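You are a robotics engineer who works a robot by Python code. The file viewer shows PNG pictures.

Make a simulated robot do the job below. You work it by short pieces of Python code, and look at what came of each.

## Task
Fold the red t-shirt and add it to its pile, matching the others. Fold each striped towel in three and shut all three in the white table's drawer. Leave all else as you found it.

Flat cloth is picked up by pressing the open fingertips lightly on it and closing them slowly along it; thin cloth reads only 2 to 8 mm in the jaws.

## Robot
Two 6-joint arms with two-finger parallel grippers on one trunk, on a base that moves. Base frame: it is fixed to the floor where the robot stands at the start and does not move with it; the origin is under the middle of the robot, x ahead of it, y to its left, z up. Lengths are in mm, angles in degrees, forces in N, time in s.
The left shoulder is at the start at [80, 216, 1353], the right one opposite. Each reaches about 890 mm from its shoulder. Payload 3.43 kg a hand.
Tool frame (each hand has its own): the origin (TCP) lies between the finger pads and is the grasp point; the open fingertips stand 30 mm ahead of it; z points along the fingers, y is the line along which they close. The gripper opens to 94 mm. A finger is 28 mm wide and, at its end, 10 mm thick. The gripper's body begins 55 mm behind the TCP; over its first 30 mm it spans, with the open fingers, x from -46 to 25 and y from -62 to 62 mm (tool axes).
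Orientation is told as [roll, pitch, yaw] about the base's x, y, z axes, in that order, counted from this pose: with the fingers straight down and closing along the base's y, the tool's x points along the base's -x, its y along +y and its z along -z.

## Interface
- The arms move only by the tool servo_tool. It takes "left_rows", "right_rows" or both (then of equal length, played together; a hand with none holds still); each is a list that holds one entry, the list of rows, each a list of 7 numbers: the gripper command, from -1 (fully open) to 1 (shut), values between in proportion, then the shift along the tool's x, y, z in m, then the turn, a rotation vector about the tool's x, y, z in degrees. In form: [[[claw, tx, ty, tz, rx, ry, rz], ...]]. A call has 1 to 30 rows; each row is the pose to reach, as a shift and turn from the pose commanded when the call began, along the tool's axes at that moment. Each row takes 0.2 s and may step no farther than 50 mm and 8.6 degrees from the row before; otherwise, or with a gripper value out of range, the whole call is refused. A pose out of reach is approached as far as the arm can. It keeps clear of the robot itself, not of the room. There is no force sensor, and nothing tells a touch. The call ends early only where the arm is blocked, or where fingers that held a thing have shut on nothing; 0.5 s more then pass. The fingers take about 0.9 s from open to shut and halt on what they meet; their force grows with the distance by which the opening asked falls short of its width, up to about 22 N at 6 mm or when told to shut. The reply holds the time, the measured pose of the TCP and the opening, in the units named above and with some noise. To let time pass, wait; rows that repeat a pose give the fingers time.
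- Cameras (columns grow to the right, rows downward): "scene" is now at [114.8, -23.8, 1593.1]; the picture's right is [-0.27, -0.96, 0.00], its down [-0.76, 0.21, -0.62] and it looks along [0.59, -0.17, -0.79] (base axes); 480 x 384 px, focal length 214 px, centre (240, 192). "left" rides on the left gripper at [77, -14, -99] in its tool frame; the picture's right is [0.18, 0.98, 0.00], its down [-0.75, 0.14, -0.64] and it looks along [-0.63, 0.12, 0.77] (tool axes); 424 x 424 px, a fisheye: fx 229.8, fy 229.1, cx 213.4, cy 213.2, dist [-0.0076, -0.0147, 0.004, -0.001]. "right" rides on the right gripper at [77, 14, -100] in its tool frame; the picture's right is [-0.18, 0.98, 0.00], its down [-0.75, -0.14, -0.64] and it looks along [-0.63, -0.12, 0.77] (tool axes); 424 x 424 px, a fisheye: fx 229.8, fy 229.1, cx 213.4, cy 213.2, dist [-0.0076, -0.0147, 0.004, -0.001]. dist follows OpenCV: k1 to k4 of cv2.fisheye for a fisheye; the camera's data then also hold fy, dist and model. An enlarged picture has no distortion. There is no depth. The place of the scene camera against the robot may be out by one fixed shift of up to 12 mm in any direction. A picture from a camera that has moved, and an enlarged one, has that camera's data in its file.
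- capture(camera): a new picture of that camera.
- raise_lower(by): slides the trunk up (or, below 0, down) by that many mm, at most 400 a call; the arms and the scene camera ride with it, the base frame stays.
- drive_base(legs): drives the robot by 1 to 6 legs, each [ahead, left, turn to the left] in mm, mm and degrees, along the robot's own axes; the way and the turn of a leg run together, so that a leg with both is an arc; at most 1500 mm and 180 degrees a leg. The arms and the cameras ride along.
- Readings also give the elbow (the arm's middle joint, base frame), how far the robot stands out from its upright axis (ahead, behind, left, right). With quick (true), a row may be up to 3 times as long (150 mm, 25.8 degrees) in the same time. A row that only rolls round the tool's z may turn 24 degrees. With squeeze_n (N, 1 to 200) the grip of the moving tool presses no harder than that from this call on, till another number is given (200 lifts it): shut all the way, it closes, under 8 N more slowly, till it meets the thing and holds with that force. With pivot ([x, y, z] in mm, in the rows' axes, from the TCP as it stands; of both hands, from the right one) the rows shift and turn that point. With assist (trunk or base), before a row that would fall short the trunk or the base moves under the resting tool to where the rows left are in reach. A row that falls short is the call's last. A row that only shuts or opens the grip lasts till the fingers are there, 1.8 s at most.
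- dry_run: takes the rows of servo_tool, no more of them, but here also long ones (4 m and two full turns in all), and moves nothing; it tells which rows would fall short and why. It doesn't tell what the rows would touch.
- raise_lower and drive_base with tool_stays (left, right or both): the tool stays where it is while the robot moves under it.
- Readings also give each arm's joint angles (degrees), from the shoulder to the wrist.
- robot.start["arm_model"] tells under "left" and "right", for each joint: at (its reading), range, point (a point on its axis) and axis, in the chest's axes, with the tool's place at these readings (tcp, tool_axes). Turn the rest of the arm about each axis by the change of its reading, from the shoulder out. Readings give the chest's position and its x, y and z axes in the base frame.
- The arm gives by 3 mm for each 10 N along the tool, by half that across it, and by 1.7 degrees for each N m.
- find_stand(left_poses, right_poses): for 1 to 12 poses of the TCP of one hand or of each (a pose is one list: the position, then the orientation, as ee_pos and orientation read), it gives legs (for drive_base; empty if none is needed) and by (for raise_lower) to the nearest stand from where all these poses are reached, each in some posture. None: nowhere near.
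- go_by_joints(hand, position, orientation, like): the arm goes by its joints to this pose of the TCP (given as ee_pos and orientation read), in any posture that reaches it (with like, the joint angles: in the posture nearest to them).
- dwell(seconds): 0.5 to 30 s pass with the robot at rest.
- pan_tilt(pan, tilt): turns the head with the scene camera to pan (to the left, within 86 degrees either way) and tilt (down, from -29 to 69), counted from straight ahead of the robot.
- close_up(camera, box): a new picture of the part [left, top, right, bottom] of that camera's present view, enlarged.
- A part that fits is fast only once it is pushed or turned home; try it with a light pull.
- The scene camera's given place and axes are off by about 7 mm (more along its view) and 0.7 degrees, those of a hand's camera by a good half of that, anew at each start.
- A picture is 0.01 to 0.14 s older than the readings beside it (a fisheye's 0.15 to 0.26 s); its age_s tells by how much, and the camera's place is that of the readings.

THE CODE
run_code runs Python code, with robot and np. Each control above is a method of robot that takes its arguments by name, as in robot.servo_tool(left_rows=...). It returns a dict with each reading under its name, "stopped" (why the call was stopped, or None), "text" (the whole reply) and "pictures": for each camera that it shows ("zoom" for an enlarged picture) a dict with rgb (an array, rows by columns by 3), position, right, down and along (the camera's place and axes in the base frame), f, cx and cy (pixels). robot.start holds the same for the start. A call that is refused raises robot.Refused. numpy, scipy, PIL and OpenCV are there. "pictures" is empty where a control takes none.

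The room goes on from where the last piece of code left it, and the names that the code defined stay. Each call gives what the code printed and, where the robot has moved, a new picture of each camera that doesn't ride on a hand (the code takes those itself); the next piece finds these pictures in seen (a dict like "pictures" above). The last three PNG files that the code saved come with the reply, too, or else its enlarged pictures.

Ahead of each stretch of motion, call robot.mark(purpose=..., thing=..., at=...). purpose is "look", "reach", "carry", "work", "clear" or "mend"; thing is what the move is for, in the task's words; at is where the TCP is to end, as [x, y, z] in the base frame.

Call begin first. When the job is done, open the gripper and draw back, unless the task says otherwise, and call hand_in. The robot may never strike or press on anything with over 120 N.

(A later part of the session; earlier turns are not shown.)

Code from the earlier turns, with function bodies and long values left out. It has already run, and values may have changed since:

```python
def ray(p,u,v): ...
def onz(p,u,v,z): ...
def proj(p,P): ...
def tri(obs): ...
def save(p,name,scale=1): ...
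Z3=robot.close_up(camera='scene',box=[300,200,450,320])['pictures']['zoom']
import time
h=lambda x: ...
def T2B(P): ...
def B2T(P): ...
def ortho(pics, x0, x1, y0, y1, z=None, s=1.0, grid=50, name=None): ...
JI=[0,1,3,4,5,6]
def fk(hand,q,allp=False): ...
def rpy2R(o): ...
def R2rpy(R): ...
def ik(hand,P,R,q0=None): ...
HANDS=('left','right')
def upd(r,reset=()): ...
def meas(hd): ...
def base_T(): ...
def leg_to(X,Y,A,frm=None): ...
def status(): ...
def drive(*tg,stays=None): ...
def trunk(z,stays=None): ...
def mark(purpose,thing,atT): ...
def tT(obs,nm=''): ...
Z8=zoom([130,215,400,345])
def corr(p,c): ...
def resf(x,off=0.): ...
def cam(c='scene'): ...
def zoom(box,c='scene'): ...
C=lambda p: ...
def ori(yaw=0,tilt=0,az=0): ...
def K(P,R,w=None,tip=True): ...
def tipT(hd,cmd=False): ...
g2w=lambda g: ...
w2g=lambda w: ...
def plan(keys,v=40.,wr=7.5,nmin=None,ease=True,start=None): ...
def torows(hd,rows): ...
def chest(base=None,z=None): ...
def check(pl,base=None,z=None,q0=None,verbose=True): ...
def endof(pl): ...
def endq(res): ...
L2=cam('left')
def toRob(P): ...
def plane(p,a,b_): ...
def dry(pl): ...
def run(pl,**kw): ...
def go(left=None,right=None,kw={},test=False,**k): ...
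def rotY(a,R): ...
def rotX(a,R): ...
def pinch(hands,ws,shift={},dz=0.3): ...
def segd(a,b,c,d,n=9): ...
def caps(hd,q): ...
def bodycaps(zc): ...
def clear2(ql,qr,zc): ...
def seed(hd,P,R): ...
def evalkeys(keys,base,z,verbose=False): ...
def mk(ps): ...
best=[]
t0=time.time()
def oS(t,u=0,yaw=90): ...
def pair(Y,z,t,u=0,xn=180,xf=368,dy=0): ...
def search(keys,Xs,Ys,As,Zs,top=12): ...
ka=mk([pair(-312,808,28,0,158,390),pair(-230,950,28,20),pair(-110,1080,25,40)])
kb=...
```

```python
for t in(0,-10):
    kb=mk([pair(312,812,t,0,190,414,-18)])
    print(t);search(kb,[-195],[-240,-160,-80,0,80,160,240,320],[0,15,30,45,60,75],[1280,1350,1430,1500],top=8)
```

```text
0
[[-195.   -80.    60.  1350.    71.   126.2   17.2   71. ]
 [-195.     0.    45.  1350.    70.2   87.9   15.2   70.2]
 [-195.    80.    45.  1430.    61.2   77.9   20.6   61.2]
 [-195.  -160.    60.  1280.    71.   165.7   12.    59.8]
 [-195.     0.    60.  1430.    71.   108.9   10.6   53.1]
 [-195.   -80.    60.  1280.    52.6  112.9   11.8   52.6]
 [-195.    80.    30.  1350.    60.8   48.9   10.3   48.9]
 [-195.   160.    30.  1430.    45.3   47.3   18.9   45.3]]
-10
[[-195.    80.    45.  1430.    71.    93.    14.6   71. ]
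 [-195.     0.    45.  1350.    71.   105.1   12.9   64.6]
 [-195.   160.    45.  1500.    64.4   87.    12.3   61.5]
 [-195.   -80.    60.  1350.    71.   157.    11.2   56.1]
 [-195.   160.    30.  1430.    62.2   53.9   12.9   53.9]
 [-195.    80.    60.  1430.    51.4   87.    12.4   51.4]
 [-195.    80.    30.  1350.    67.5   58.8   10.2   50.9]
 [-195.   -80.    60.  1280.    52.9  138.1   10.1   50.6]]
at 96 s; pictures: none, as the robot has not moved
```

```python
ka=mk([pair(-312,808,28,0,158,390),pair(-240,900,28,10),pair(-150,975,25,25,186,374)])
kb=mk([pair(130,975,25,25,200,388),pair(230,900,10,10,206,394),pair(312,825,-8,0,210,398,-12),pair(312,812,-10,0,190,414,-18)])
for A in(30,40,50,60):
  for z in(1350,1420):
    def rng(keys,Ys):
        ok=[]
        for Yb in Ys:
            o=evalkeys(keys,(-215,Yb,A),z);m=o[:,1:].min(0)
            if o[:,0].max()<1 and m[0]>0 and m[1]>5 and m[2]>2: ok.append((Yb,int(m[0]),int(m[2])))
        return ok
    print(A,z,rng(ka,range(-680,-300,50)),'|',rng(kb,range(-200,200,50)))
```

```text
30 1350 [(-630, 35, 14), (-580, 35, 11), (-530, 20, 8), (-480, 2, 5)] | []
30 1420 [(-580, 35, 12), (-530, 25, 18), (-480, 4, 15)] | []
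40 1350 [(-680, 35, 17), (-630, 35, 16), (-580, 32, 13), (-530, 14, 10)] | []
40 1420 [(-680, 35, 2), (-630, 35, 14), (-580, 35, 20), (-530, 14, 21)] | []
50 1350 [(-680, 35, 23), (-630, 35, 19), (-580, 24, 16), (-530, 5, 14)] | []
50 1420 [(-680, 35, 15), (-630, 35, 20), (-580, 23, 20), (-530, 1, 19)] | []
60 1350 [(-680, 35, 23), (-630, 31, 23), (-580, 12, 20)] | []
60 1420 [(-680, 35, 12), (-630, 30, 14), (-580, 8, 14)] | []
at 96 s; pictures: none, as the robot has not moved
```

```python
hA=tT([(C(Z3),405,326),(C(Z8),549,461)],'handle left corner')
hB=tT([(C(Z3),384,274),(C(Z8),537,428)],'handle left root')
hC=tT([(C(Z3),628,335),(C(Z8),677,434)],'handle right corner')
hD=tT([(C(Z3),607,287),(C(Z8),663,402)],'handle right root')
print(tT([(C(Z3),70,291),(C(Z8),358,478)],'front lower left'))
ka=mk([pair(-312,808,28,0,158,390),pair(-305,890,28,10),pair(-295,975,25,22,182,370)])
kb=mk([pair(60,975,25,22,200,388),pair(150,900,10,10,206,394),pair(230,825,-8,0,210,398,-12),pair(230,812,-10,0,190,414,-18)])
for A in(30,40,50):
  for z in(1320,1380):
    def rng(keys,Ys,X):
        ok=[]
        for Yb in Ys:
            o=evalkeys(keys,(X,Yb,A),z);m=o[:,1:].min(0)
            if o[:,0].max()<1 and m[0]>-10 and m[1]>5 and m[2]>2: ok.append((Yb,int(m[0]),int(m[2])))
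        return ok
    print(A,z,rng(ka,range(-640,-400,40),-270),'|',rng(kb,range(-280,0,40),-250))
```

```text
handle left corner [ -36.6 -295.7  686.5] [1.2 1.2]
handle left root [  -0.3 -290.7  696. ] [0.2 0.2]
handle right corner [ -41.5 -449.5  694.1] [0.7 0.7]
handle right root [  -6.  -446.9  700.4] [0.2 0.2]
front lower left [  3.2 -72.9 646.5] [1.4 1.4]
[  3.2 -72.9 646.5]
30 1320 [(-640, 22, 6), (-600, 11, 6), (-560, 0, 4)] | []
30 1380 [(-560, 14, 10), (-520, 3, 11), (-480, -7, 9)] | []
40 1320 [(-640, 14, 11), (-600, 3, 9), (-560, -6, 7)] | []
40 1380 [(-640, 26, 8), (-600, 16, 15), (-560, 6, 16), (-520, -4, 14)] | []
50 1320 [(-640, 6, 15), (-600, -3, 13)] | []
50 1380 [(-640, 18, 15), (-600, 8, 15), (-560, -2, 15)] | []
at 96 s; pictures: none, as the robot has not moved
```

```python
for b,z in(((-245,-160,40),1380),((-215,-200,50),1340),((-215,-160,50),1400)):
    print(b,z);evalkeys(kb,b,z,True)
```

```text
(-245, -160, 40) 1380
0 err 0.0 arms -6 body 39 margin 14 [ -52.2   19.7   99.2  -29.6 -101.2   96.7] [  6.4  15.6 105.4   9.5 -89.3 -58.8]
1 err 0.0 arms 35 body 96 margin 18 [-33.8  23.5  85.   -8.9 -97.3  82.7] [ -3.8  34.3  67.1   0.4 -87.3 -47. ]
2 err 51.0 arms 17 body 196 margin -1 [-18.8  39.3  45.5   7.5 -87.7  68.3] [ -9.6  57.5  12.6  -5.2 -64.2 -38.9]
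3 err 62.8 arms 49 body 188 margin -1 [-17.3  35.9  49.    9.2 -88.8  66.8] [ -8.7  56.7  12.4  -6.5 -62.  -39.4]
(-215, -200, 50) 1340
0 err 0.0 arms -8 body 25 margin 11 [ -55.    22.1  103.3  -27.6 -104.    87.9] [ 12.2  13.6 116.4   7.3 -97.8 -54. ]
1 err 0.0 arms 22 body 88 margin 14 [ -37.5   27.6   85.8   -7.8 -101.3   76.1] [  2.3  30.2  81.4  -0.5 -97.5 -43.4]
2 err 22.9 arms 25 body 196 margin -1 [-24.   45.6  41.    7.2 -90.2  63.8] [ -3.   60.4  12.5  -4.8 -73.7 -35.8]
3 err 33.7 arms 58 body 188 margin -1 [-22.4  42.   45.2   8.9 -91.8  62.3] [ -2.   59.5  12.5  -6.1 -71.7 -36.5]
(-215, -160, 50) 1400
0 err 0.0 arms -6 body 19 margin 18 [-60.   19.   96.3 -28.6 -97.1  96.6] [ 17.1   5.7 114.8   9.8 -89.  -59.5]
1 err 0.0 arms 29 body 77 margin 22 [-42.   24.3  80.   -8.5 -93.   81.6] [  5.5  23.4  81.4   0.2 -90.7 -46.3]
2 err 21.9 arms 25 body 195 margin -1 [-27.5  45.8  29.5   7.5 -78.5  65.8] [ -0.8  55.   12.4  -5.2 -68.4 -37.4]
3 err 33.7 arms 57 body 184 margin -1 [-26.   41.5  35.    9.3 -80.7  64.2] [  0.2  54.   12.6  -6.6 -66.3 -38. ]
at 96 s; pictures: none, as the robot has not moved
```

```python
bb=np.array([-323.9,-60.7,0])
n1,o1=plane(C(Z8),(490,635),(570,755))
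Lq=zoom([0,0,10,10],'left')
# rods C, D as seen in L2 (2x px)
for la in [((215,415),(160,475)),((100,540),(0,655)),((105,570),(15,690))]:
    n2,o2=plane(L2,*la)
    print(la,[B2T(np.linalg.solve(np.array([n1,n2,[0,0,1]]),[n1@o1,n2@o2,z]))-bb for z in(278,650,700,800)])
ka=mk([pair(-314,808,28,0,158,390),pair(-305,890,28,10),pair(-295,975,25,22,182,370)])
kb=mk([pair(150,975,25,22,205,393),pair(215,900,10,10,207,395),pair(262,825,-8,0,210,398,-12),pair(262,812,-10,0,190,414,-18)])
for A,z in((40,1370),(45,1370),(50,1370)):
    print(A,z);evalkeys(ka,(-245,-545,A),z,True);evalkeys(kb,(-215,-100,A),z,True)
```

```text
((215, 415), (160, 475)) [array([ 145.2, -165.2,  278. ]), array([  47.8, -166.7,  650. ]), array([  34.7, -166.9,  700. ]), array([   8.6, -167.3,  800. ])]
((100, 540), (0, 655)) [array([ 214.9, -133.9,  278. ]), array([  37.1, -171.6,  650. ]), array([  13.2, -176.6,  700. ]), array([ -34.6, -186.7,  800. ])]
((105, 570), (15, 690)) [array([ 241.2, -122.1,  278. ]), array([ 101.9, -142.4,  650. ]), array([  83.2, -145.2,  700. ]), array([  45.8, -150.6,  800. ])]
40 1370
0 err 0.0 arms 11 body 41 margin 19 [-51.3  22.3  68.3 -27.6 -95.8  99.7] [ 11.7  23.2  66.9  25.1 -77.2 -64.5]
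1 err 0.0 arms 22 body 42 margin 15 [ -50.5   20.    85.9  -29.8 -100.2   96.1] [  7.2  16.   91.9  18.2 -84.4 -57.7]
2 err 0.0 arms 1 body 37 margin 12 [ -48.8   17.   105.2  -28.8 -102.6   92.4] [  1.8  16.6 105.7   7.  -90.2 -54.6]
0 err 0.0 arms 2 body 33 margin 12 [ -48.9   16.   106.7  -28.9 -103.1   92.3] [  1.2  15.9 106.9   6.7 -90.5 -54.1]
1 err 0.0 arms 33 body 78 margin 14 [ -32.8   19.4   93.    -8.9 -101.2   81.1] [ -6.4  31.3  73.9  -0.2 -91.1 -44.6]
2 err 22.7 arms 24 body 153 margin -1 [-20.5  30.1  63.3   7.6 -96.1  71.1] [-10.2  57.7  12.5  -5.2 -70.9 -38.4]
3 err 34.2 arms 56 body 141 margin -1 [-18.9  27.1  65.7   9.4 -96.4  69.6] [ -9.1  56.8  12.5  -6.6 -68.7 -38.9]
45 1370
0 err 0.0 arms 6 body 33 margin 21 [-55.   25.6  63.1 -27.6 -93.6  99.4] [ 18.   20.1  71.6  25.2 -79.3 -65.1]
1 err 0.0 arms 20 body 33 margin 17 [-54.3  22.8  81.7 -29.5 -98.3  95.8] [ 13.5  13.3  95.6  18.7 -85.8 -58.5]
2 err 0.0 arms -3 body 37 margin 14 [ -52.5   19.5  101.5  -28.1 -101.    92. ] [  7.9  14.1 109.5   7.6 -91.5 -55.5]
0 err 0.0 arms -2 body 35 margin 14 [ -52.6   18.5  103.   -28.2 -101.5   91.8] [  7.3  13.3 110.6   7.3 -91.8 -54.9]
1 err 0.0 arms 26 body 82 margin 15 [-37.2  22.4  88.4  -8.7 -99.5  80.8] [ -0.7  28.   79.4  -0.1 -93.4 -45.2]
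2 err 10.8 arms 29 body 155 margin -1 [-25.4  34.4  56.    7.5 -93.1  70.6] [ -4.8  57.3  12.5  -5.3 -73.4 -38.7]
3 err 22.4 arms 60 body 148 margin -1 [-23.8  31.3  58.9   9.3 -93.7  69.2] [ -3.8  56.5  12.5  -6.7 -71.1 -39.3]
50 1370
0 err 0.0 arms 0 body 27 margin 21 [-58.7  29.   57.6 -27.6 -91.1  99.3] [ 24.7  17.5  75.5  25.4 -81.1 -66. ]
1 err 0.0 arms 17 body 24 margin 19 [-57.9  25.6  77.3 -29.3 -96.3  95.4] [ 20.1  10.9  99.   19.3 -87.1 -59.7]
2 err 0.0 arms -7 body 27 margin 16 [-56.1  21.9  97.7 -27.5 -99.2  91.5] [ 14.4  11.7 112.9   8.4 -92.7 -56.6]
0 err 0.0 arms -6 body 26 margin 15 [-56.2  20.9  99.3 -27.6 -99.8  91.3] [ 13.8  10.9 114.    8.1 -92.9 -56. ]
1 err 0.0 arms 19 body 76 margin 17 [-41.4  25.4  83.7  -8.5 -97.7  80.3] [  5.1  25.   84.4   0.1 -95.3 -46. ]
2 err 0.0 arms 35 body 157 margin 2 [-30.1  39.3  47.3   7.5 -89.3  69.8] [  0.8  54.3  18.   -5.3 -78.5 -39.4]
3 err 11.1 arms 65 body 149 margin -1 [-28.6  35.9  50.9   9.3 -90.4  68.4] [  1.8  56.   12.5  -6.8 -73.4 -39.7]
at 96 s; pictures: 163_zoom.png
```

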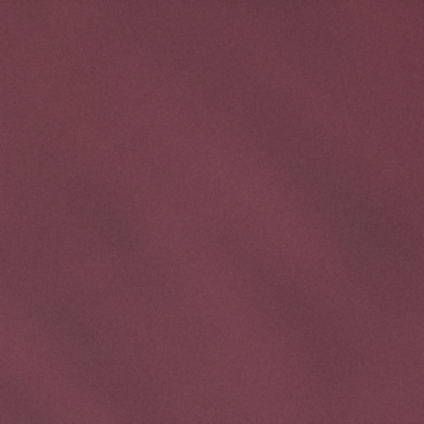

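```python
mark('reach','red t-shirt',[390,-330,900])
trunk(1370)
r=drive((-272,-140,9),(-255,-545,42));print(r['stopped'])
upd(robot.pan_tilt(pan=-10,tilt=55))
status()
S4=cam();save(S4,'s.png',2);ortho([S4],0,550,-700,450,z=806,s=1.1,name='o.png');
```

```text
stopped in leg 2: the robot was blocked (the scanner: something stands in the base's way); the commanded pose is now the measured one
t 106.9 base [-260.5 -508.6   40.1] chest z 1370.0 stopped None
left [-56.7 -62.9 958.5] cmd [-56.7 -62.9 958.5] zaxis [0.08, 0.23, -0.97] open 42.7 q [  -6.3    0.2    0.   124.3   -9.3 -113.    31.9]
right [ 319.8 -371.   959.1] cmd [ 319.8 -371.1  959.1] zaxis [0.18, 0.13, -0.98] open 43.0 q [   7.5   13.4    0.   107.8    1.1 -108.4   -4.9]
at 107 s; pictures: scene, s.png, o.png
```

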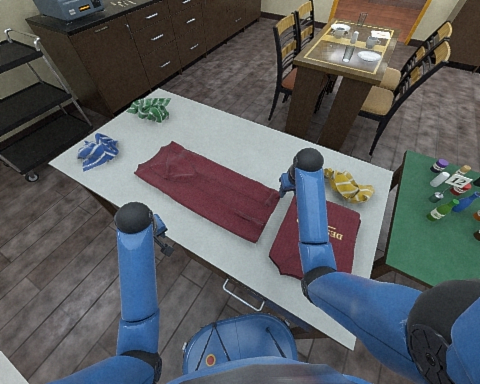

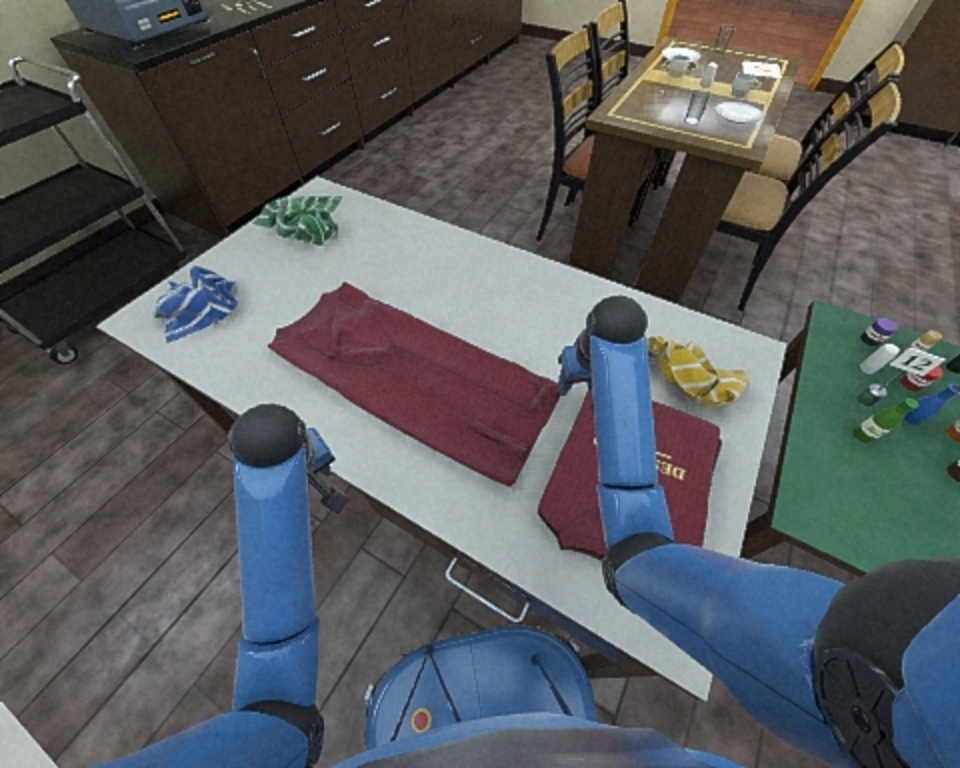

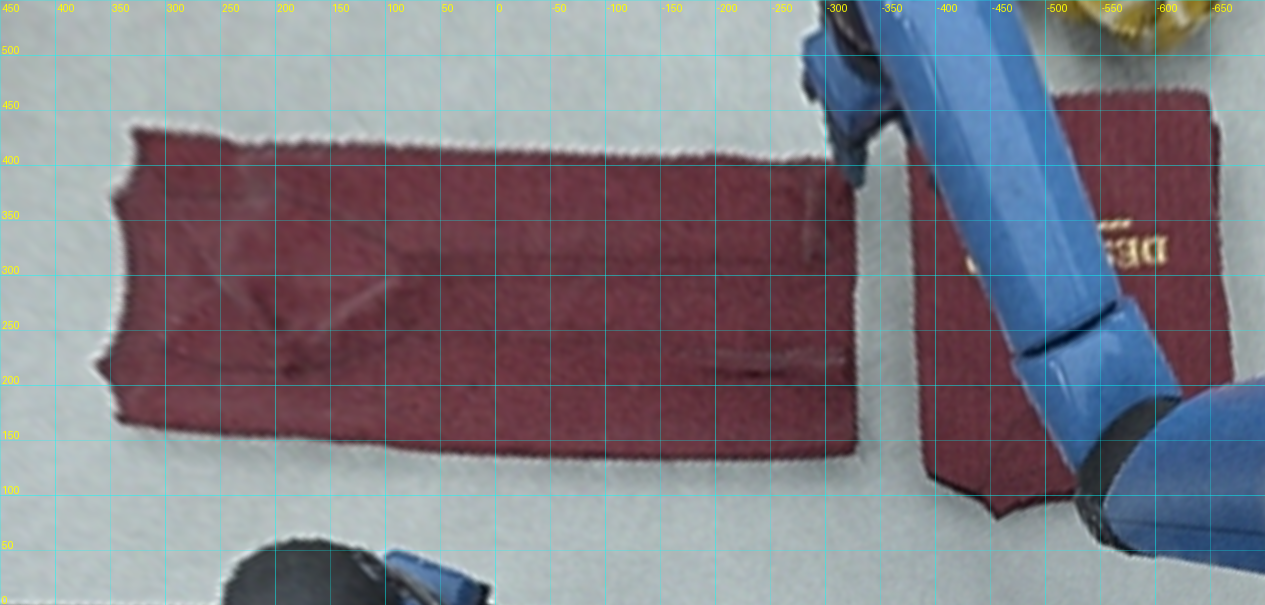

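```python
oN=oS(28,3);oF=oS(28,-3)
pl=go(left=[K([60,-200,930],ori(80,20,70),44),K([150,-298,870],oN,44),K([156,-303,830],oN,44)],right=[K([365,-330,930],ori(65,20,70),44),K([386,-305,870],oF,44),K([388,-303,830],oF,44)],test=True)
```

```text
every row is in reach
left 11 rows, max err 0.0 bad [] qmin [ -54.4    0.2   69.4  -28.3 -112.8   36.2] qmax [-10.   24.1 124.3 -10.3 -97.3 102.5] maxstep 10
right 11 rows, max err 0.0 bad [] qmin [   8.    14.    68.     2.3 -107.5  -66. ] qmax [ 16.   25.  106.9  26.8 -84.1  -7.6] maxstep 8
at 107 s; pictures: scene
```

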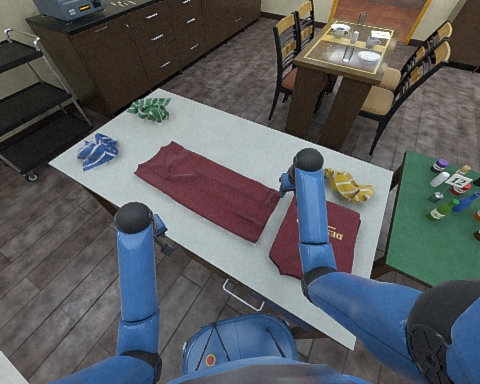

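```python
p2=plan({'left':[K([156,-303,806],oN,44),K([178,-303,806],oN,0),K([180,-296,890],oS(28,8)),K([182,-285,975],oS(25,16))],'right':[K([388,-303,806],oF,44),K([366,-303,806],oF,0),K([368,-296,890],oS(28,8)),K([370,-285,975],oS(25,16))]},start=endof(pl))
print(dry({hd:pl[hd]+p2[hd] for hd in HANDS}))
mark('reach','red t-shirt',[156,-317,857])
run(pl);status()
L6=cam('left');R6=cam('right');save(L6,'l.png',2);save(R6,'r.png',2)
o1=ortho([L6],90,250,-380,-220,z=804,s=3.5);o2=ortho([R6],300,460,-380,-220,z=804,s=3.5);save(np.hstack([o1,o2]),'o.png')
```

```text
left hand would fall short: row 17, 18 (row 17: the arm would meet the other arm; short by 12.0 mm and 1.0 degrees; the last pose is in reach with the trunk moved by 50.0 mm; with assist the robot looks for a place from which the rows are in reach)
t 109.7 base [-260.6 -508.5   40.1] chest z 1370.0 stopped None
left [ 154.3 -317.5  856.1] cmd [ 154.6 -317.1  856.5] zaxis [0.04, 0.47, -0.88] open 42.7 q [-54.5  24.2   0.   69.2 -28.1 -97.4 102.4]
right [ 389.  -317.5  856.1] cmd [ 389.4 -317.1  856.5] zaxis [-0.05, 0.47, -0.88] open 43.0 q [ 15.9  24.9   0.   68.2  26.6 -84.2 -65.9]
at 110 s; pictures: scene, l.png, r.png, o.png
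```

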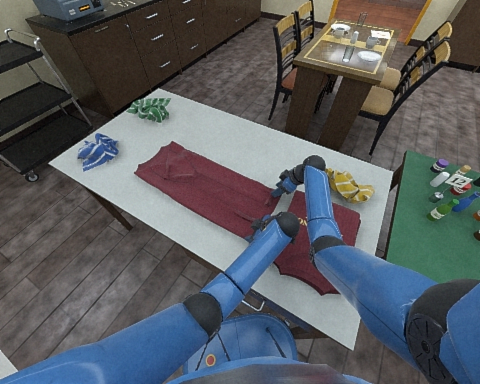

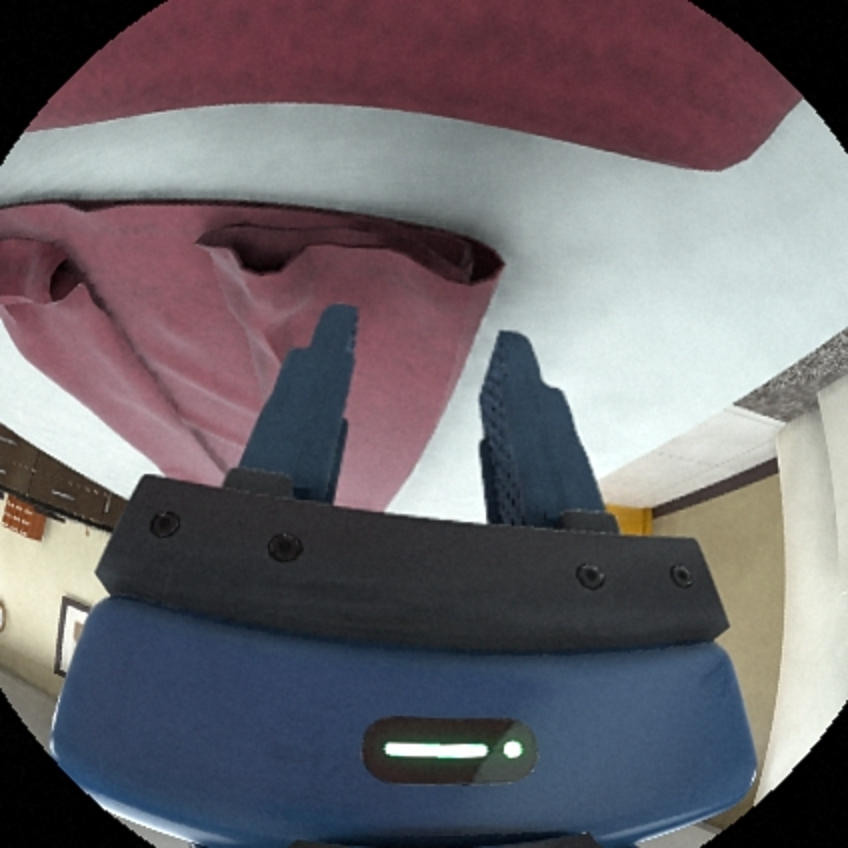

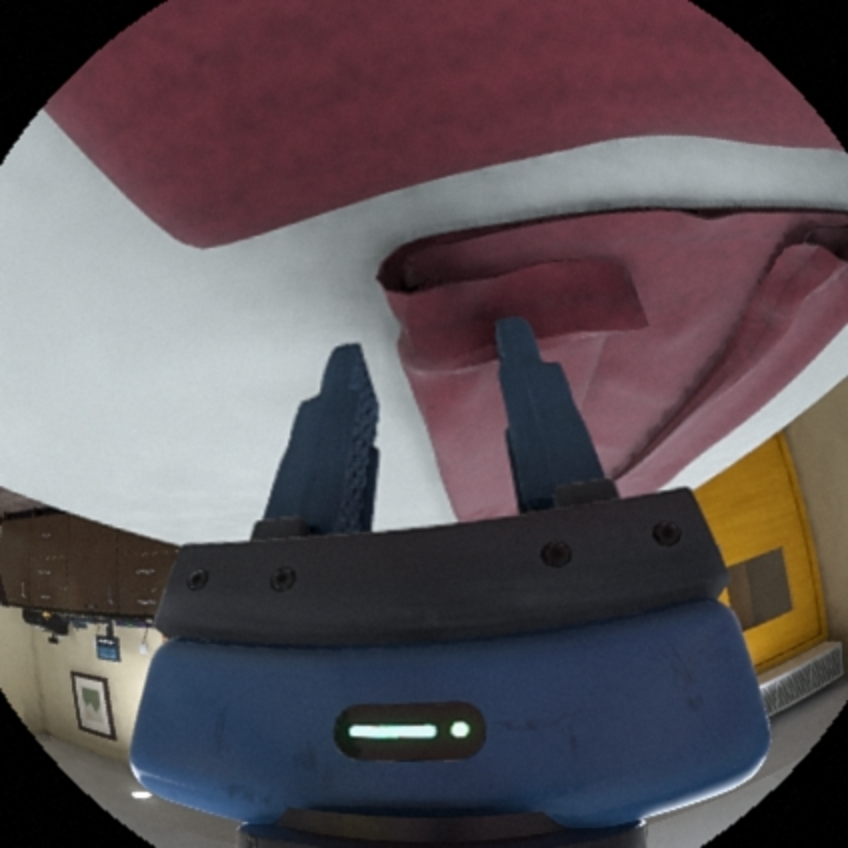

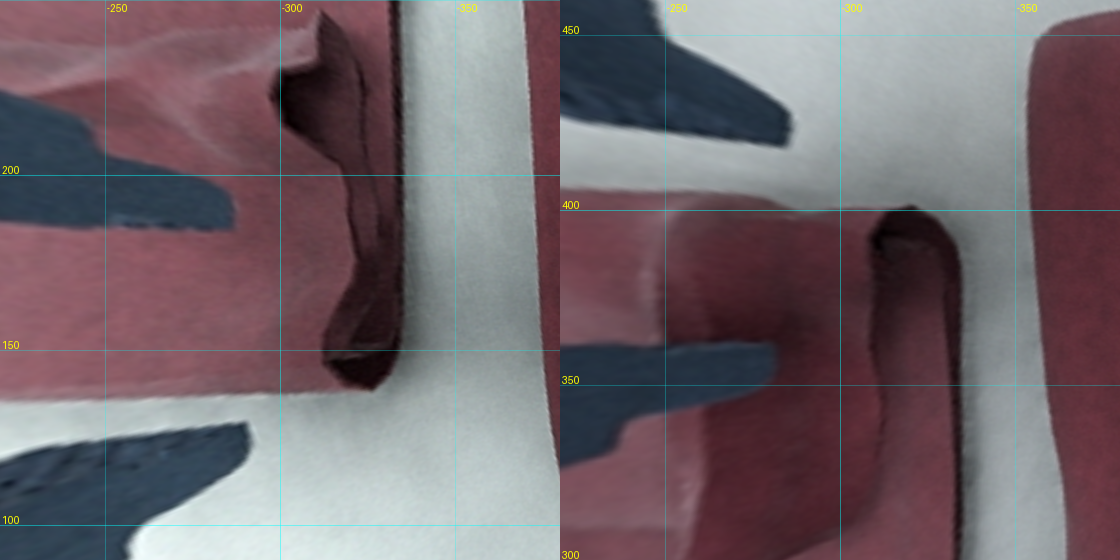

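```python
go(left=[K([157,-305,816],oN,44),K([157,-305,806],oN,44)],right=[K([382,-305,816],oF,44),K([382,-305,806],oF,44)],v=[15,6])
print(tipT('left'),tipT('right'))
mark('work','red t-shirt',[174,-319,833])
pinch(HANDS,[39,33,27,21,15,9,0,0],shift={'left':[16,0,0],'right':[-16,0,0]},dz=.5)
status()
L6=cam('left');R6=cam('right');save(L6,'l.png',2);save(R6,'r.png',2)
for Yt,u,t in((-250,16,25),(-250,8,25),(-220,16,20),(-220,22,22),(-285,10,15)):
    pl=plan({'left':[K([174,-298,850],oS(28,4)),K([176,Yt,975],oS(t,u))],'right':[K([366,-298,850],oS(28,0)),K([368,Yt,975],oS(t,u))]});print(Yt,u,t,dry(pl))
```

```text
[ 157.5 -305.2  809.2] [ 382.3 -304.8  808.1]
t 112.6 base [-260.6 -508.5   40.1] chest z 1370.1 stopped None
left [ 170.8 -320.   836.5] cmd [ 171.6 -319.1  833. ] zaxis [0.05, 0.47, -0.88] open 8.2 q [-54.2  27.9   0.   59.6 -27.8 -91.8 105.3]
right [ 368.1 -319.3  835.8] cmd [ 367.4 -319.1  833. ] zaxis [-0.05, 0.47, -0.88] open 6.1 q [ 15.3  21.6   0.   69.4  27.  -82.  -66.1]
-250 16 25 every row is in reach
-250 8 25 every row is in reach
-220 16 20 every row is in reach
-220 22 22 every row is in reach
-285 10 15 left hand would fall short: row 5, 6 (row 5: the arm would meet the other arm; short by 29.0 mm and 3.0 degrees; another posture of the arm reaches the last pose; with assist the robot looks for a place from which the rows are in reach)
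right hand would fall short: row 5, 6 (row 5: the arm would meet the other arm; short by 21.0 mm and 3.0 degrees; the last pose is in reach with the trunk moved by -50.0 mm; with assist the robot looks for a place from which the rows are in reach)
at 113 s; pictures: scene, l.png, r.png
```

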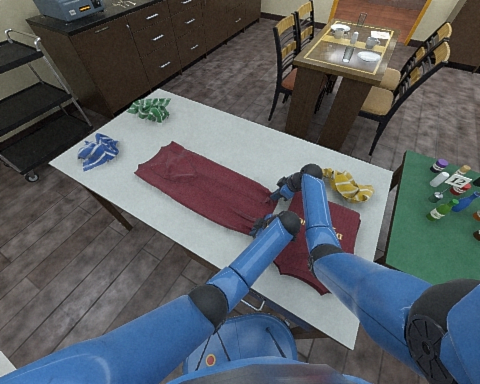

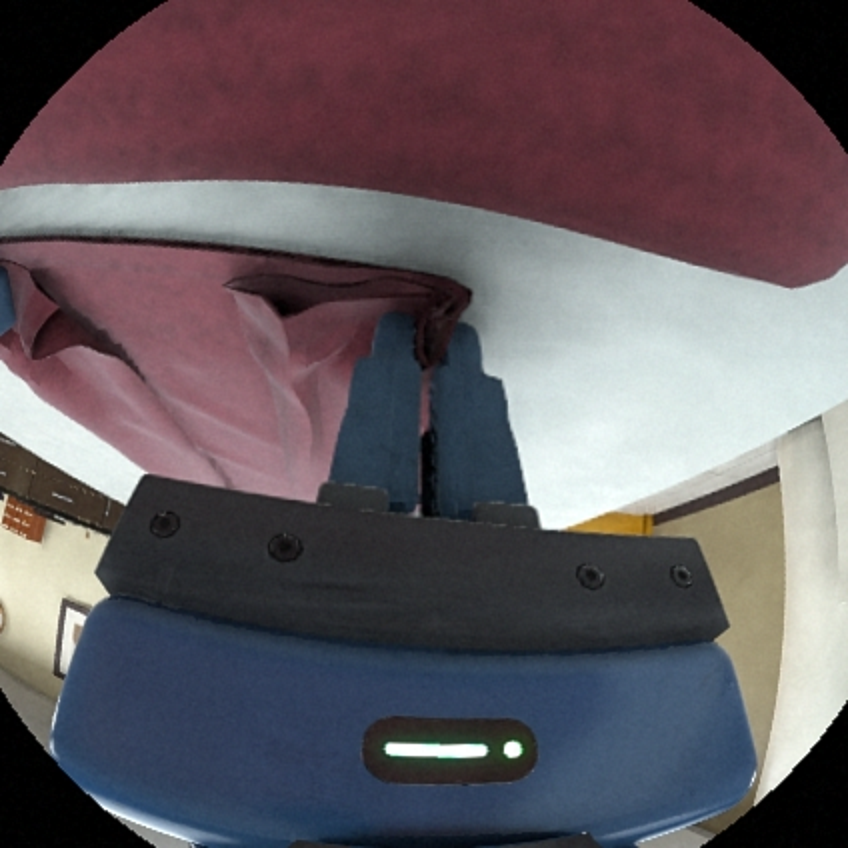

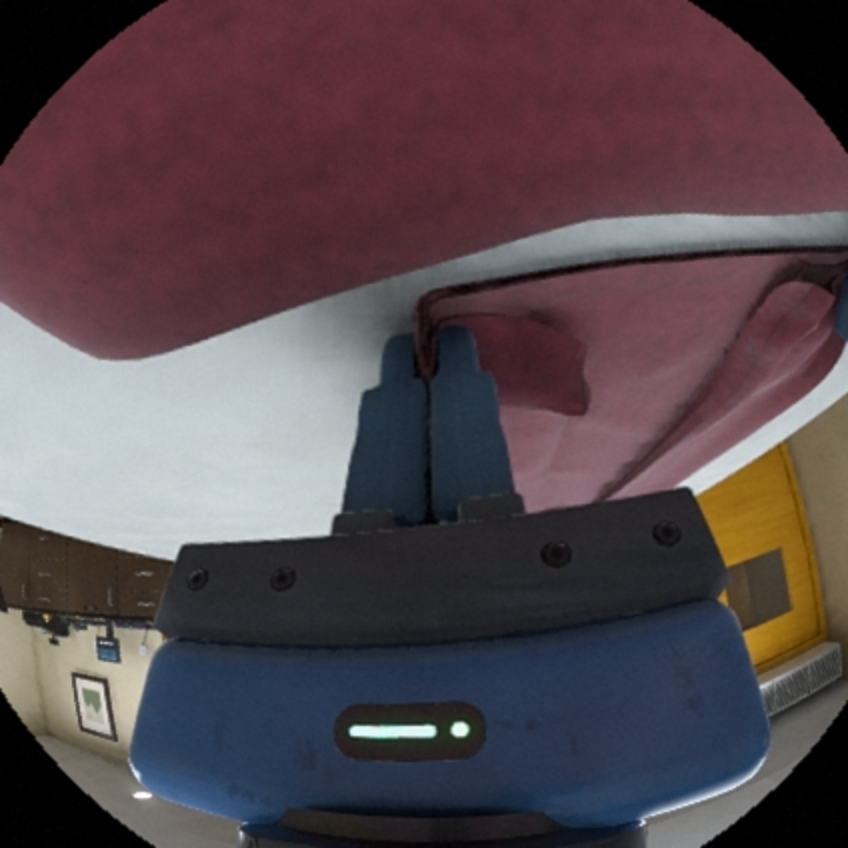

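```python
mark('work','red t-shirt',[170,-262,1015])
go(left=[K([174,-296,850],oS(28,4)),K([177,-248,990],oS(22,14))],right=[K([366,-296,850],oS(28,0)),K([369,-256,990],oS(22,14))],v=26)
status()
S4=cam();Za=zoom([110,120,310,280]);save(Za,'a.png',2);ortho([S4,Za],0,550,-450,450,z=806,s=1.3,name='o.png');
L6=cam('left');save(L6,'l.png',2)
```

```text
t 115.0 base [-260.6 -508.5   40.1] chest z 1370.0 stopped None
left [ 170.6 -259.  1017. ] cmd [ 170.3 -259.2 1017. ] zaxis [0.22, 0.37, -0.9] open 5.8 q [ -45.8   24.3    0.    99.7  -24.9 -110.4   87.1]
right [ 362.7 -267.2 1017.1] cmd [ 362.3 -267.2 1017. ] zaxis [0.22, 0.37, -0.9] open 5.9 q [  4.1  24.6   0.   99.2  10.  -99.7 -53. ]
at 115 s; pictures: scene, a.png, o.png, l.png
```

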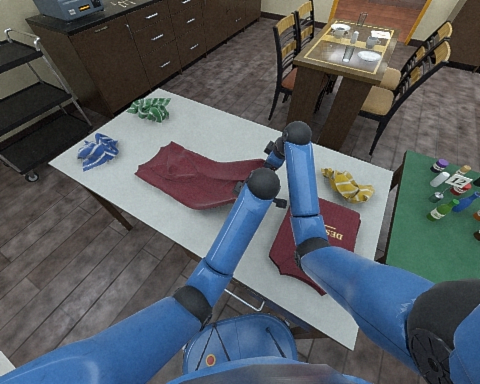

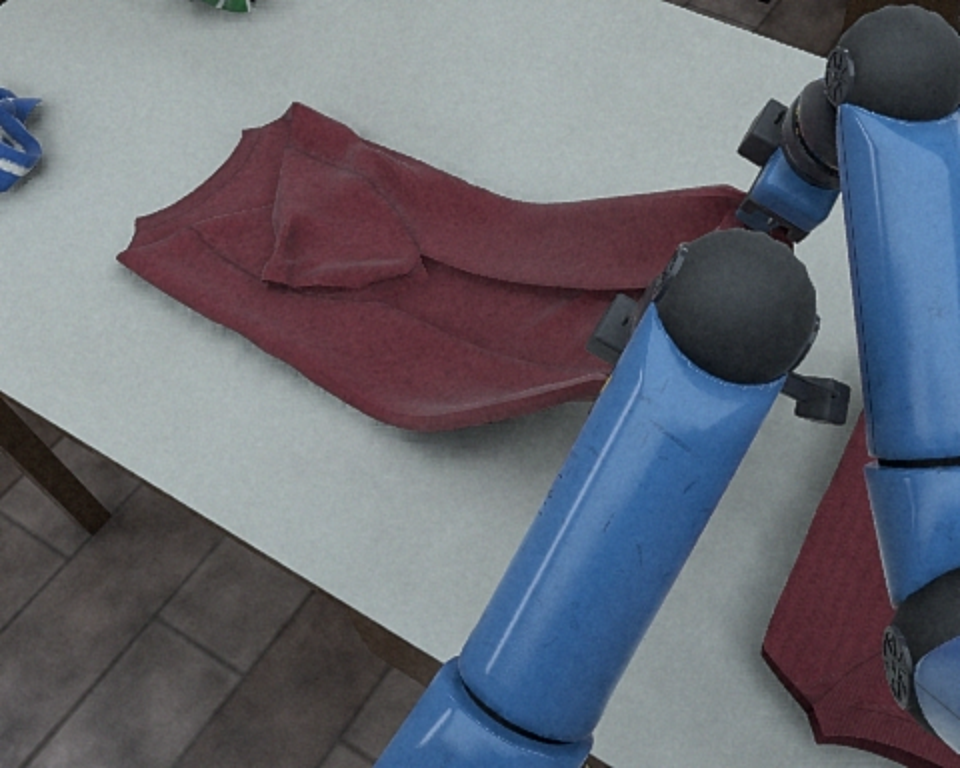

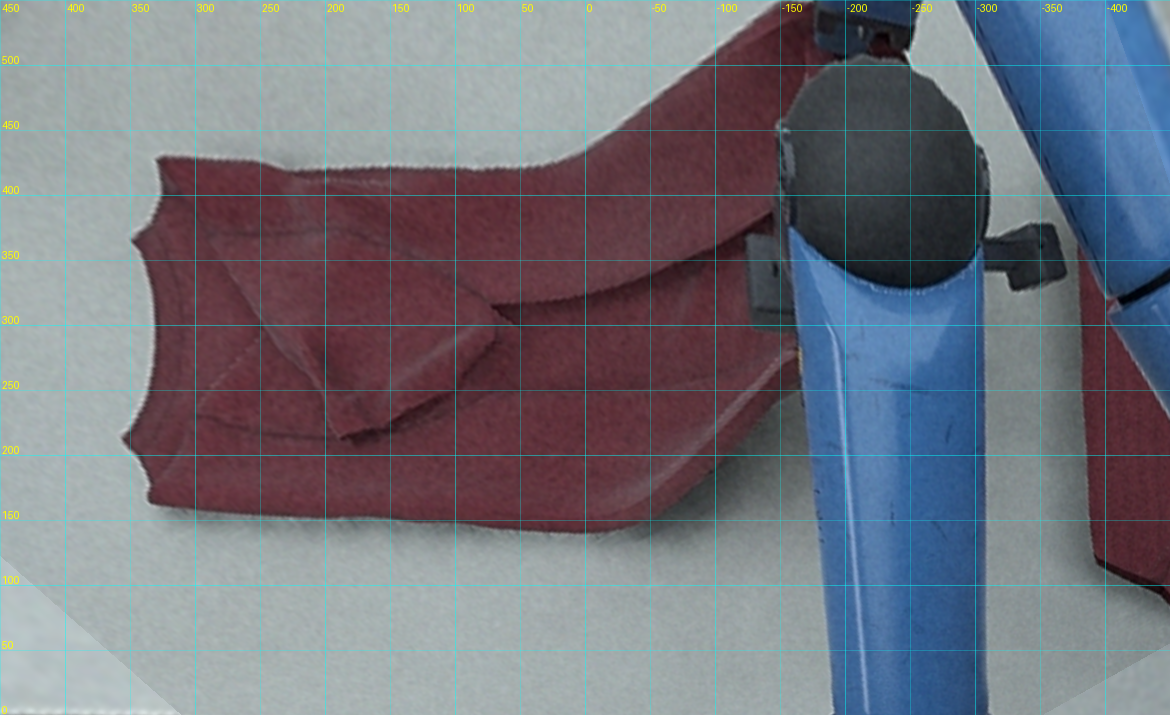

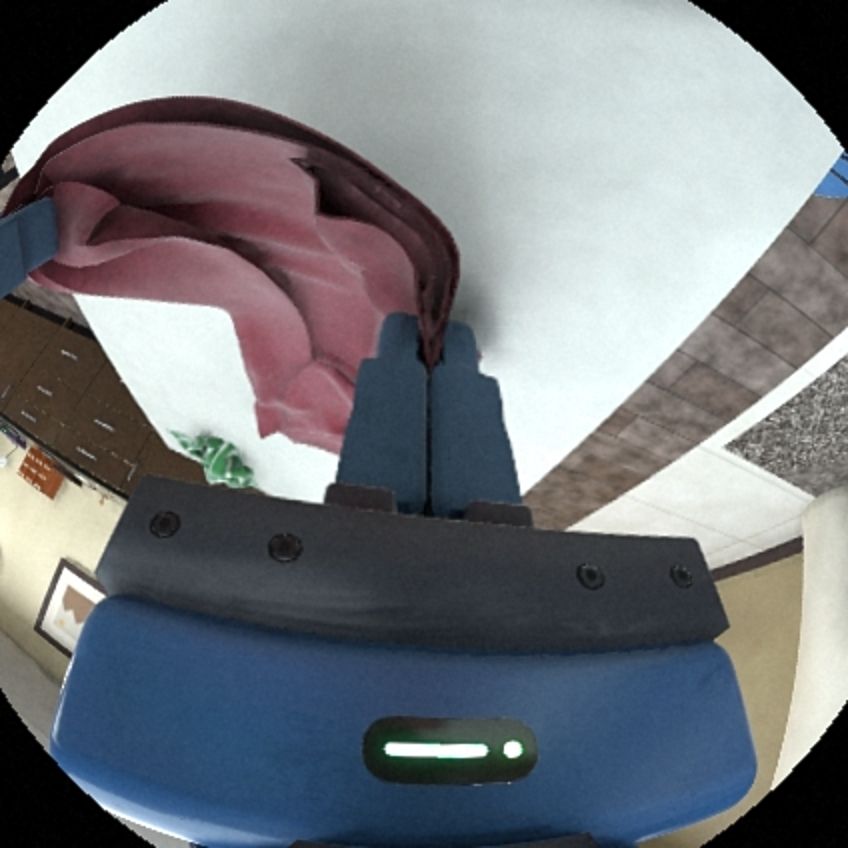

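```python
mark('work','red t-shirt',[175,115,1017])
r=drive((-256,-135,40));print(r['stopped'])
status()
S4=cam();save(S4,'a.png',2);ortho([S4],0,550,-250,450,z=806,s=1.5,name='o.png');
L6=cam('left');save(L6,'l.png',2)
```

```text
None
t 118.7 base [-266.2 -126.    39.9] chest z 1370.0 stopped None
left [ 168.6  117.5 1016.5] cmd [ 168.6  117.5 1016.5] zaxis [0.23, 0.37, -0.9] open 5.8 q [ -45.8   24.2    0.    99.7  -24.9 -110.4   87.1]
right [ 360.8  108.7 1016.8] cmd [ 360.8  108.7 1016.8] zaxis [0.22, 0.37, -0.9] open 5.9 q [  4.1  24.5   0.   99.3  10.  -99.7 -53. ]
at 119 s; pictures: scene, a.png, o.png, l.png
```

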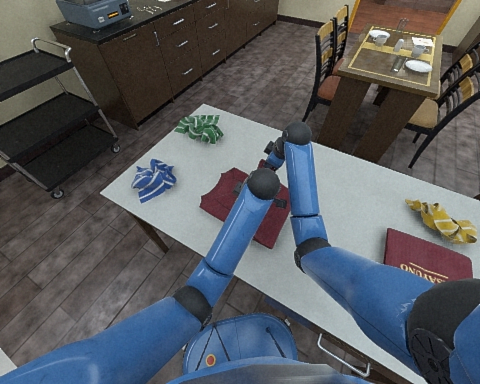

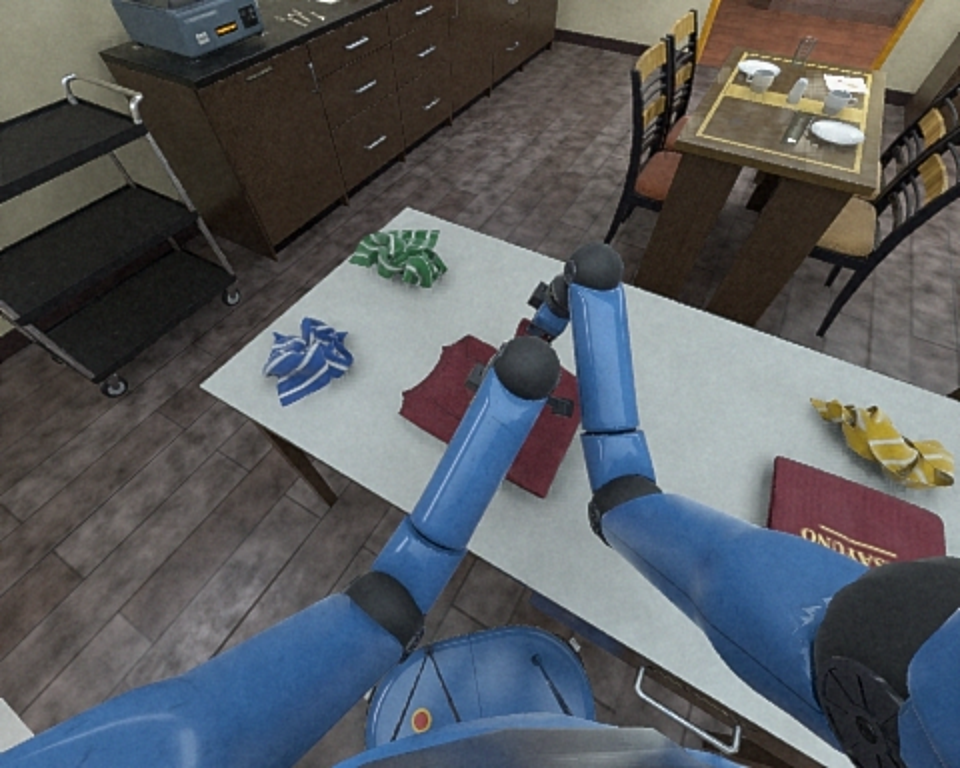

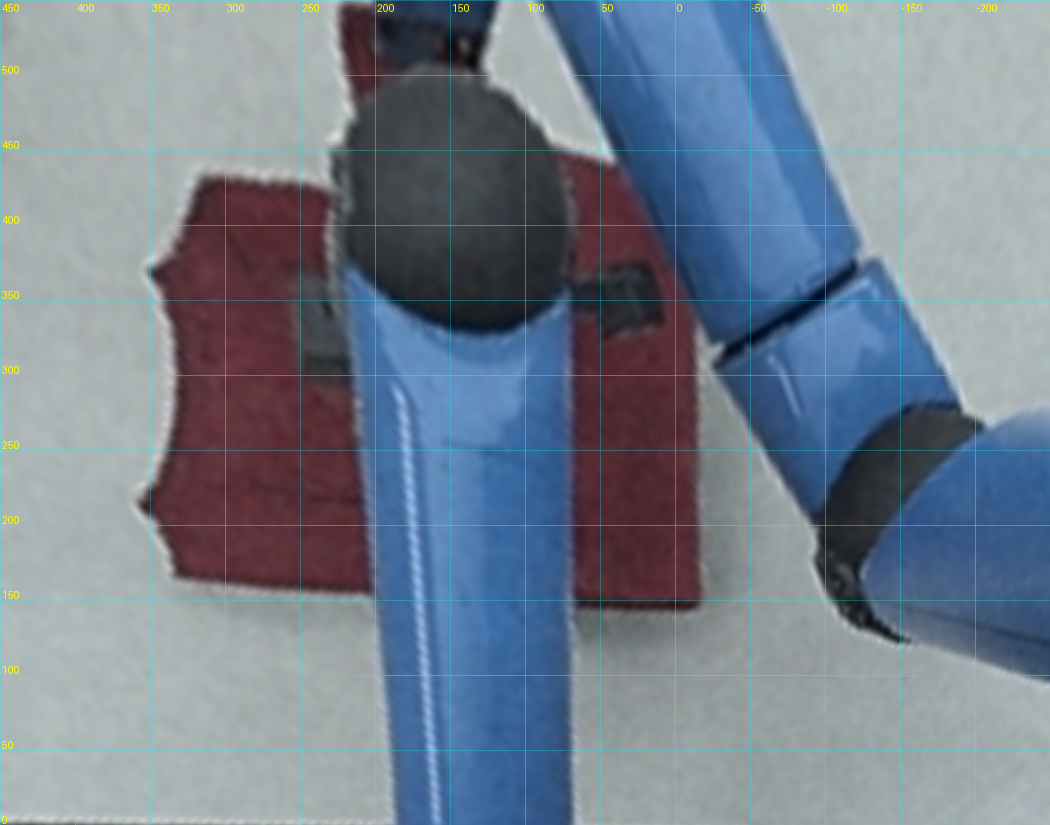

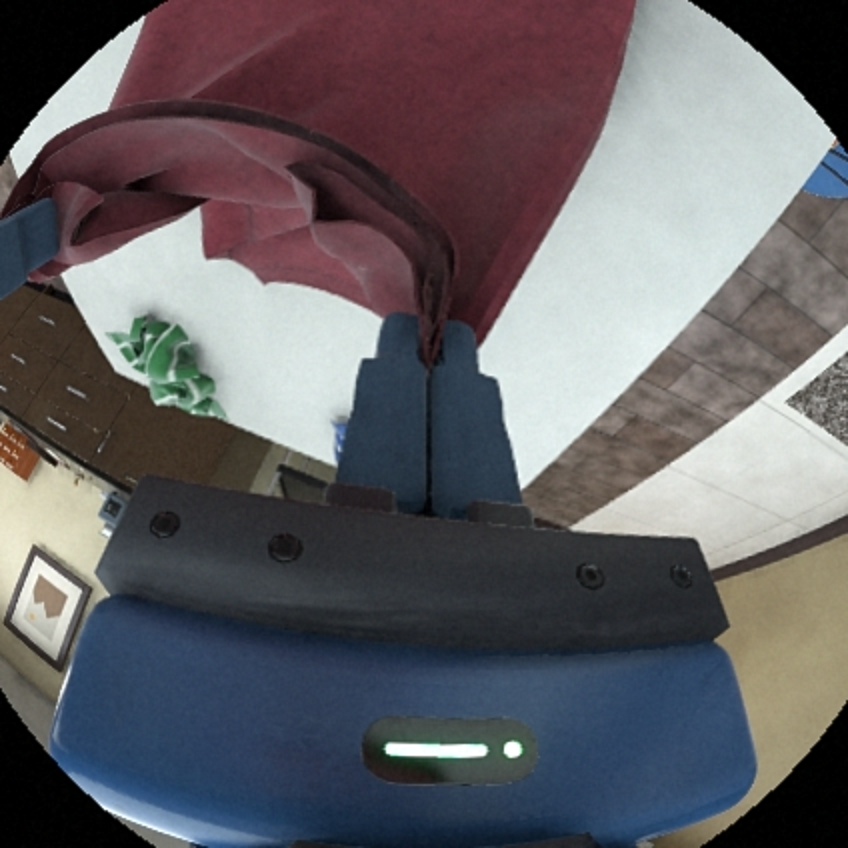

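```python
kb=mk([pair(275,895,5,8,191,403,-8),pair(292,828,-15,0,191,403,-8),pair(312,812,-12,0,186,412,-10),pair(290,950,8,12,204,394,-10)])
for X in(-230,-215,-200):
  for A in(40,50):
    for Yb in(-40,0,40):
        o=evalkeys(kb,(X,Yb,A),1370);print(X,A,Yb,'err',o[:,0].max().round(1),o[:,1:].min(0))
```

```text
-230 40 -40 err 42.5 [24.5 88.5 -1.3]
-230 40 0 err 24.6 [10.3 75.8 -1.3]
-230 40 40 err 7.8 [-3.2 65.3 -1.3]
-230 50 -40 err 19.4 [12.9 86.5 -1.3]
-230 50 0 err 2.2 [-0.1 70.1 -1.3]
-230 50 40 err 0.0 [-13.   54.8   8.5]
-215 40 -40 err 36.5 [25.1 78.7 -1.3]
-215 40 0 err 18.5 [11.5 66.  -1.3]
-215 40 40 err 1.5 [-1.5 55.4 -1.3]
-215 50 -40 err 13.4 [14.7 81.7 -1.3]
-215 50 0 err 0.0 [ 2.  66.   6.2]
-215 50 40 err 0.0 [-10.5  51.2   7.5]
-200 40 -40 err 30.7 [26.2 69.7 -1.3]
-200 40 0 err 12.5 [13.3 57.1 -1.3]
-200 40 40 err 0.0 [ 0.6 46.5  4.4]
-200 50 -40 err 7.6 [16.8 78.1 -1.3]
-200 50 0 err 0.0 [ 4.6 63.2  8.4]
-200 50 40 err 0.0 [-7.7 49.2  6.6]
at 119 s; pictures: none, as the robot has not moved
```

```python
mark('work','red t-shirt',[190,272,925])
go(left=[K([167,195,897],oS(12,10))],right=[K([379,187,897],oS(12,10))],v=24)
r=drive((-243,-46,40));print(r['stopped']);status()
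r=drive((-202,28,41),stays='both');print(r['stopped']);status()
S4=cam();save(S4,'a.png',2);ortho([S4],0,550,-250,450,z=806,s=1.5,name='o.png');
L6=cam('left');save(L6,'l.png',2)
```

```text
None
t 122.2 base [-241.1  -44.8   39.8] chest z 1370.0 stopped None
left [185.6 269.4 926.9] cmd [185.6 269.4 926.9] zaxis [0.17, 0.21, -0.96] open 5.8 q [-33.   20.5   0.   90.6 -11.  -99.4  81.3]
right [397.5 261.9 927. ] cmd [397.5 261.9 927. ] zaxis [0.17, 0.21, -0.96] open 5.9 q [ -3.4  34.5   0.   67.7   2.1 -86.7 -47.8]
None
t 124.7 base [-201.    25.2   41.4] chest z 1370.0 stopped None
left [183.5 269.6 926.3] cmd [183.5 269.6 926.3] zaxis [0.17, 0.21, -0.96] open 5.8 q [ -43.    14.7    0.    99.1  -12.9 -103.7   89.1]
right [395.2 261.5 926.3] cmd [395.2 261.5 926.3] zaxis [0.17, 0.21, -0.96] open 5.9 q [  1.3  20.5   0.   90.6   3.2 -95.7 -51. ]
at 125 s; pictures: scene, a.png, o.png, l.png
```

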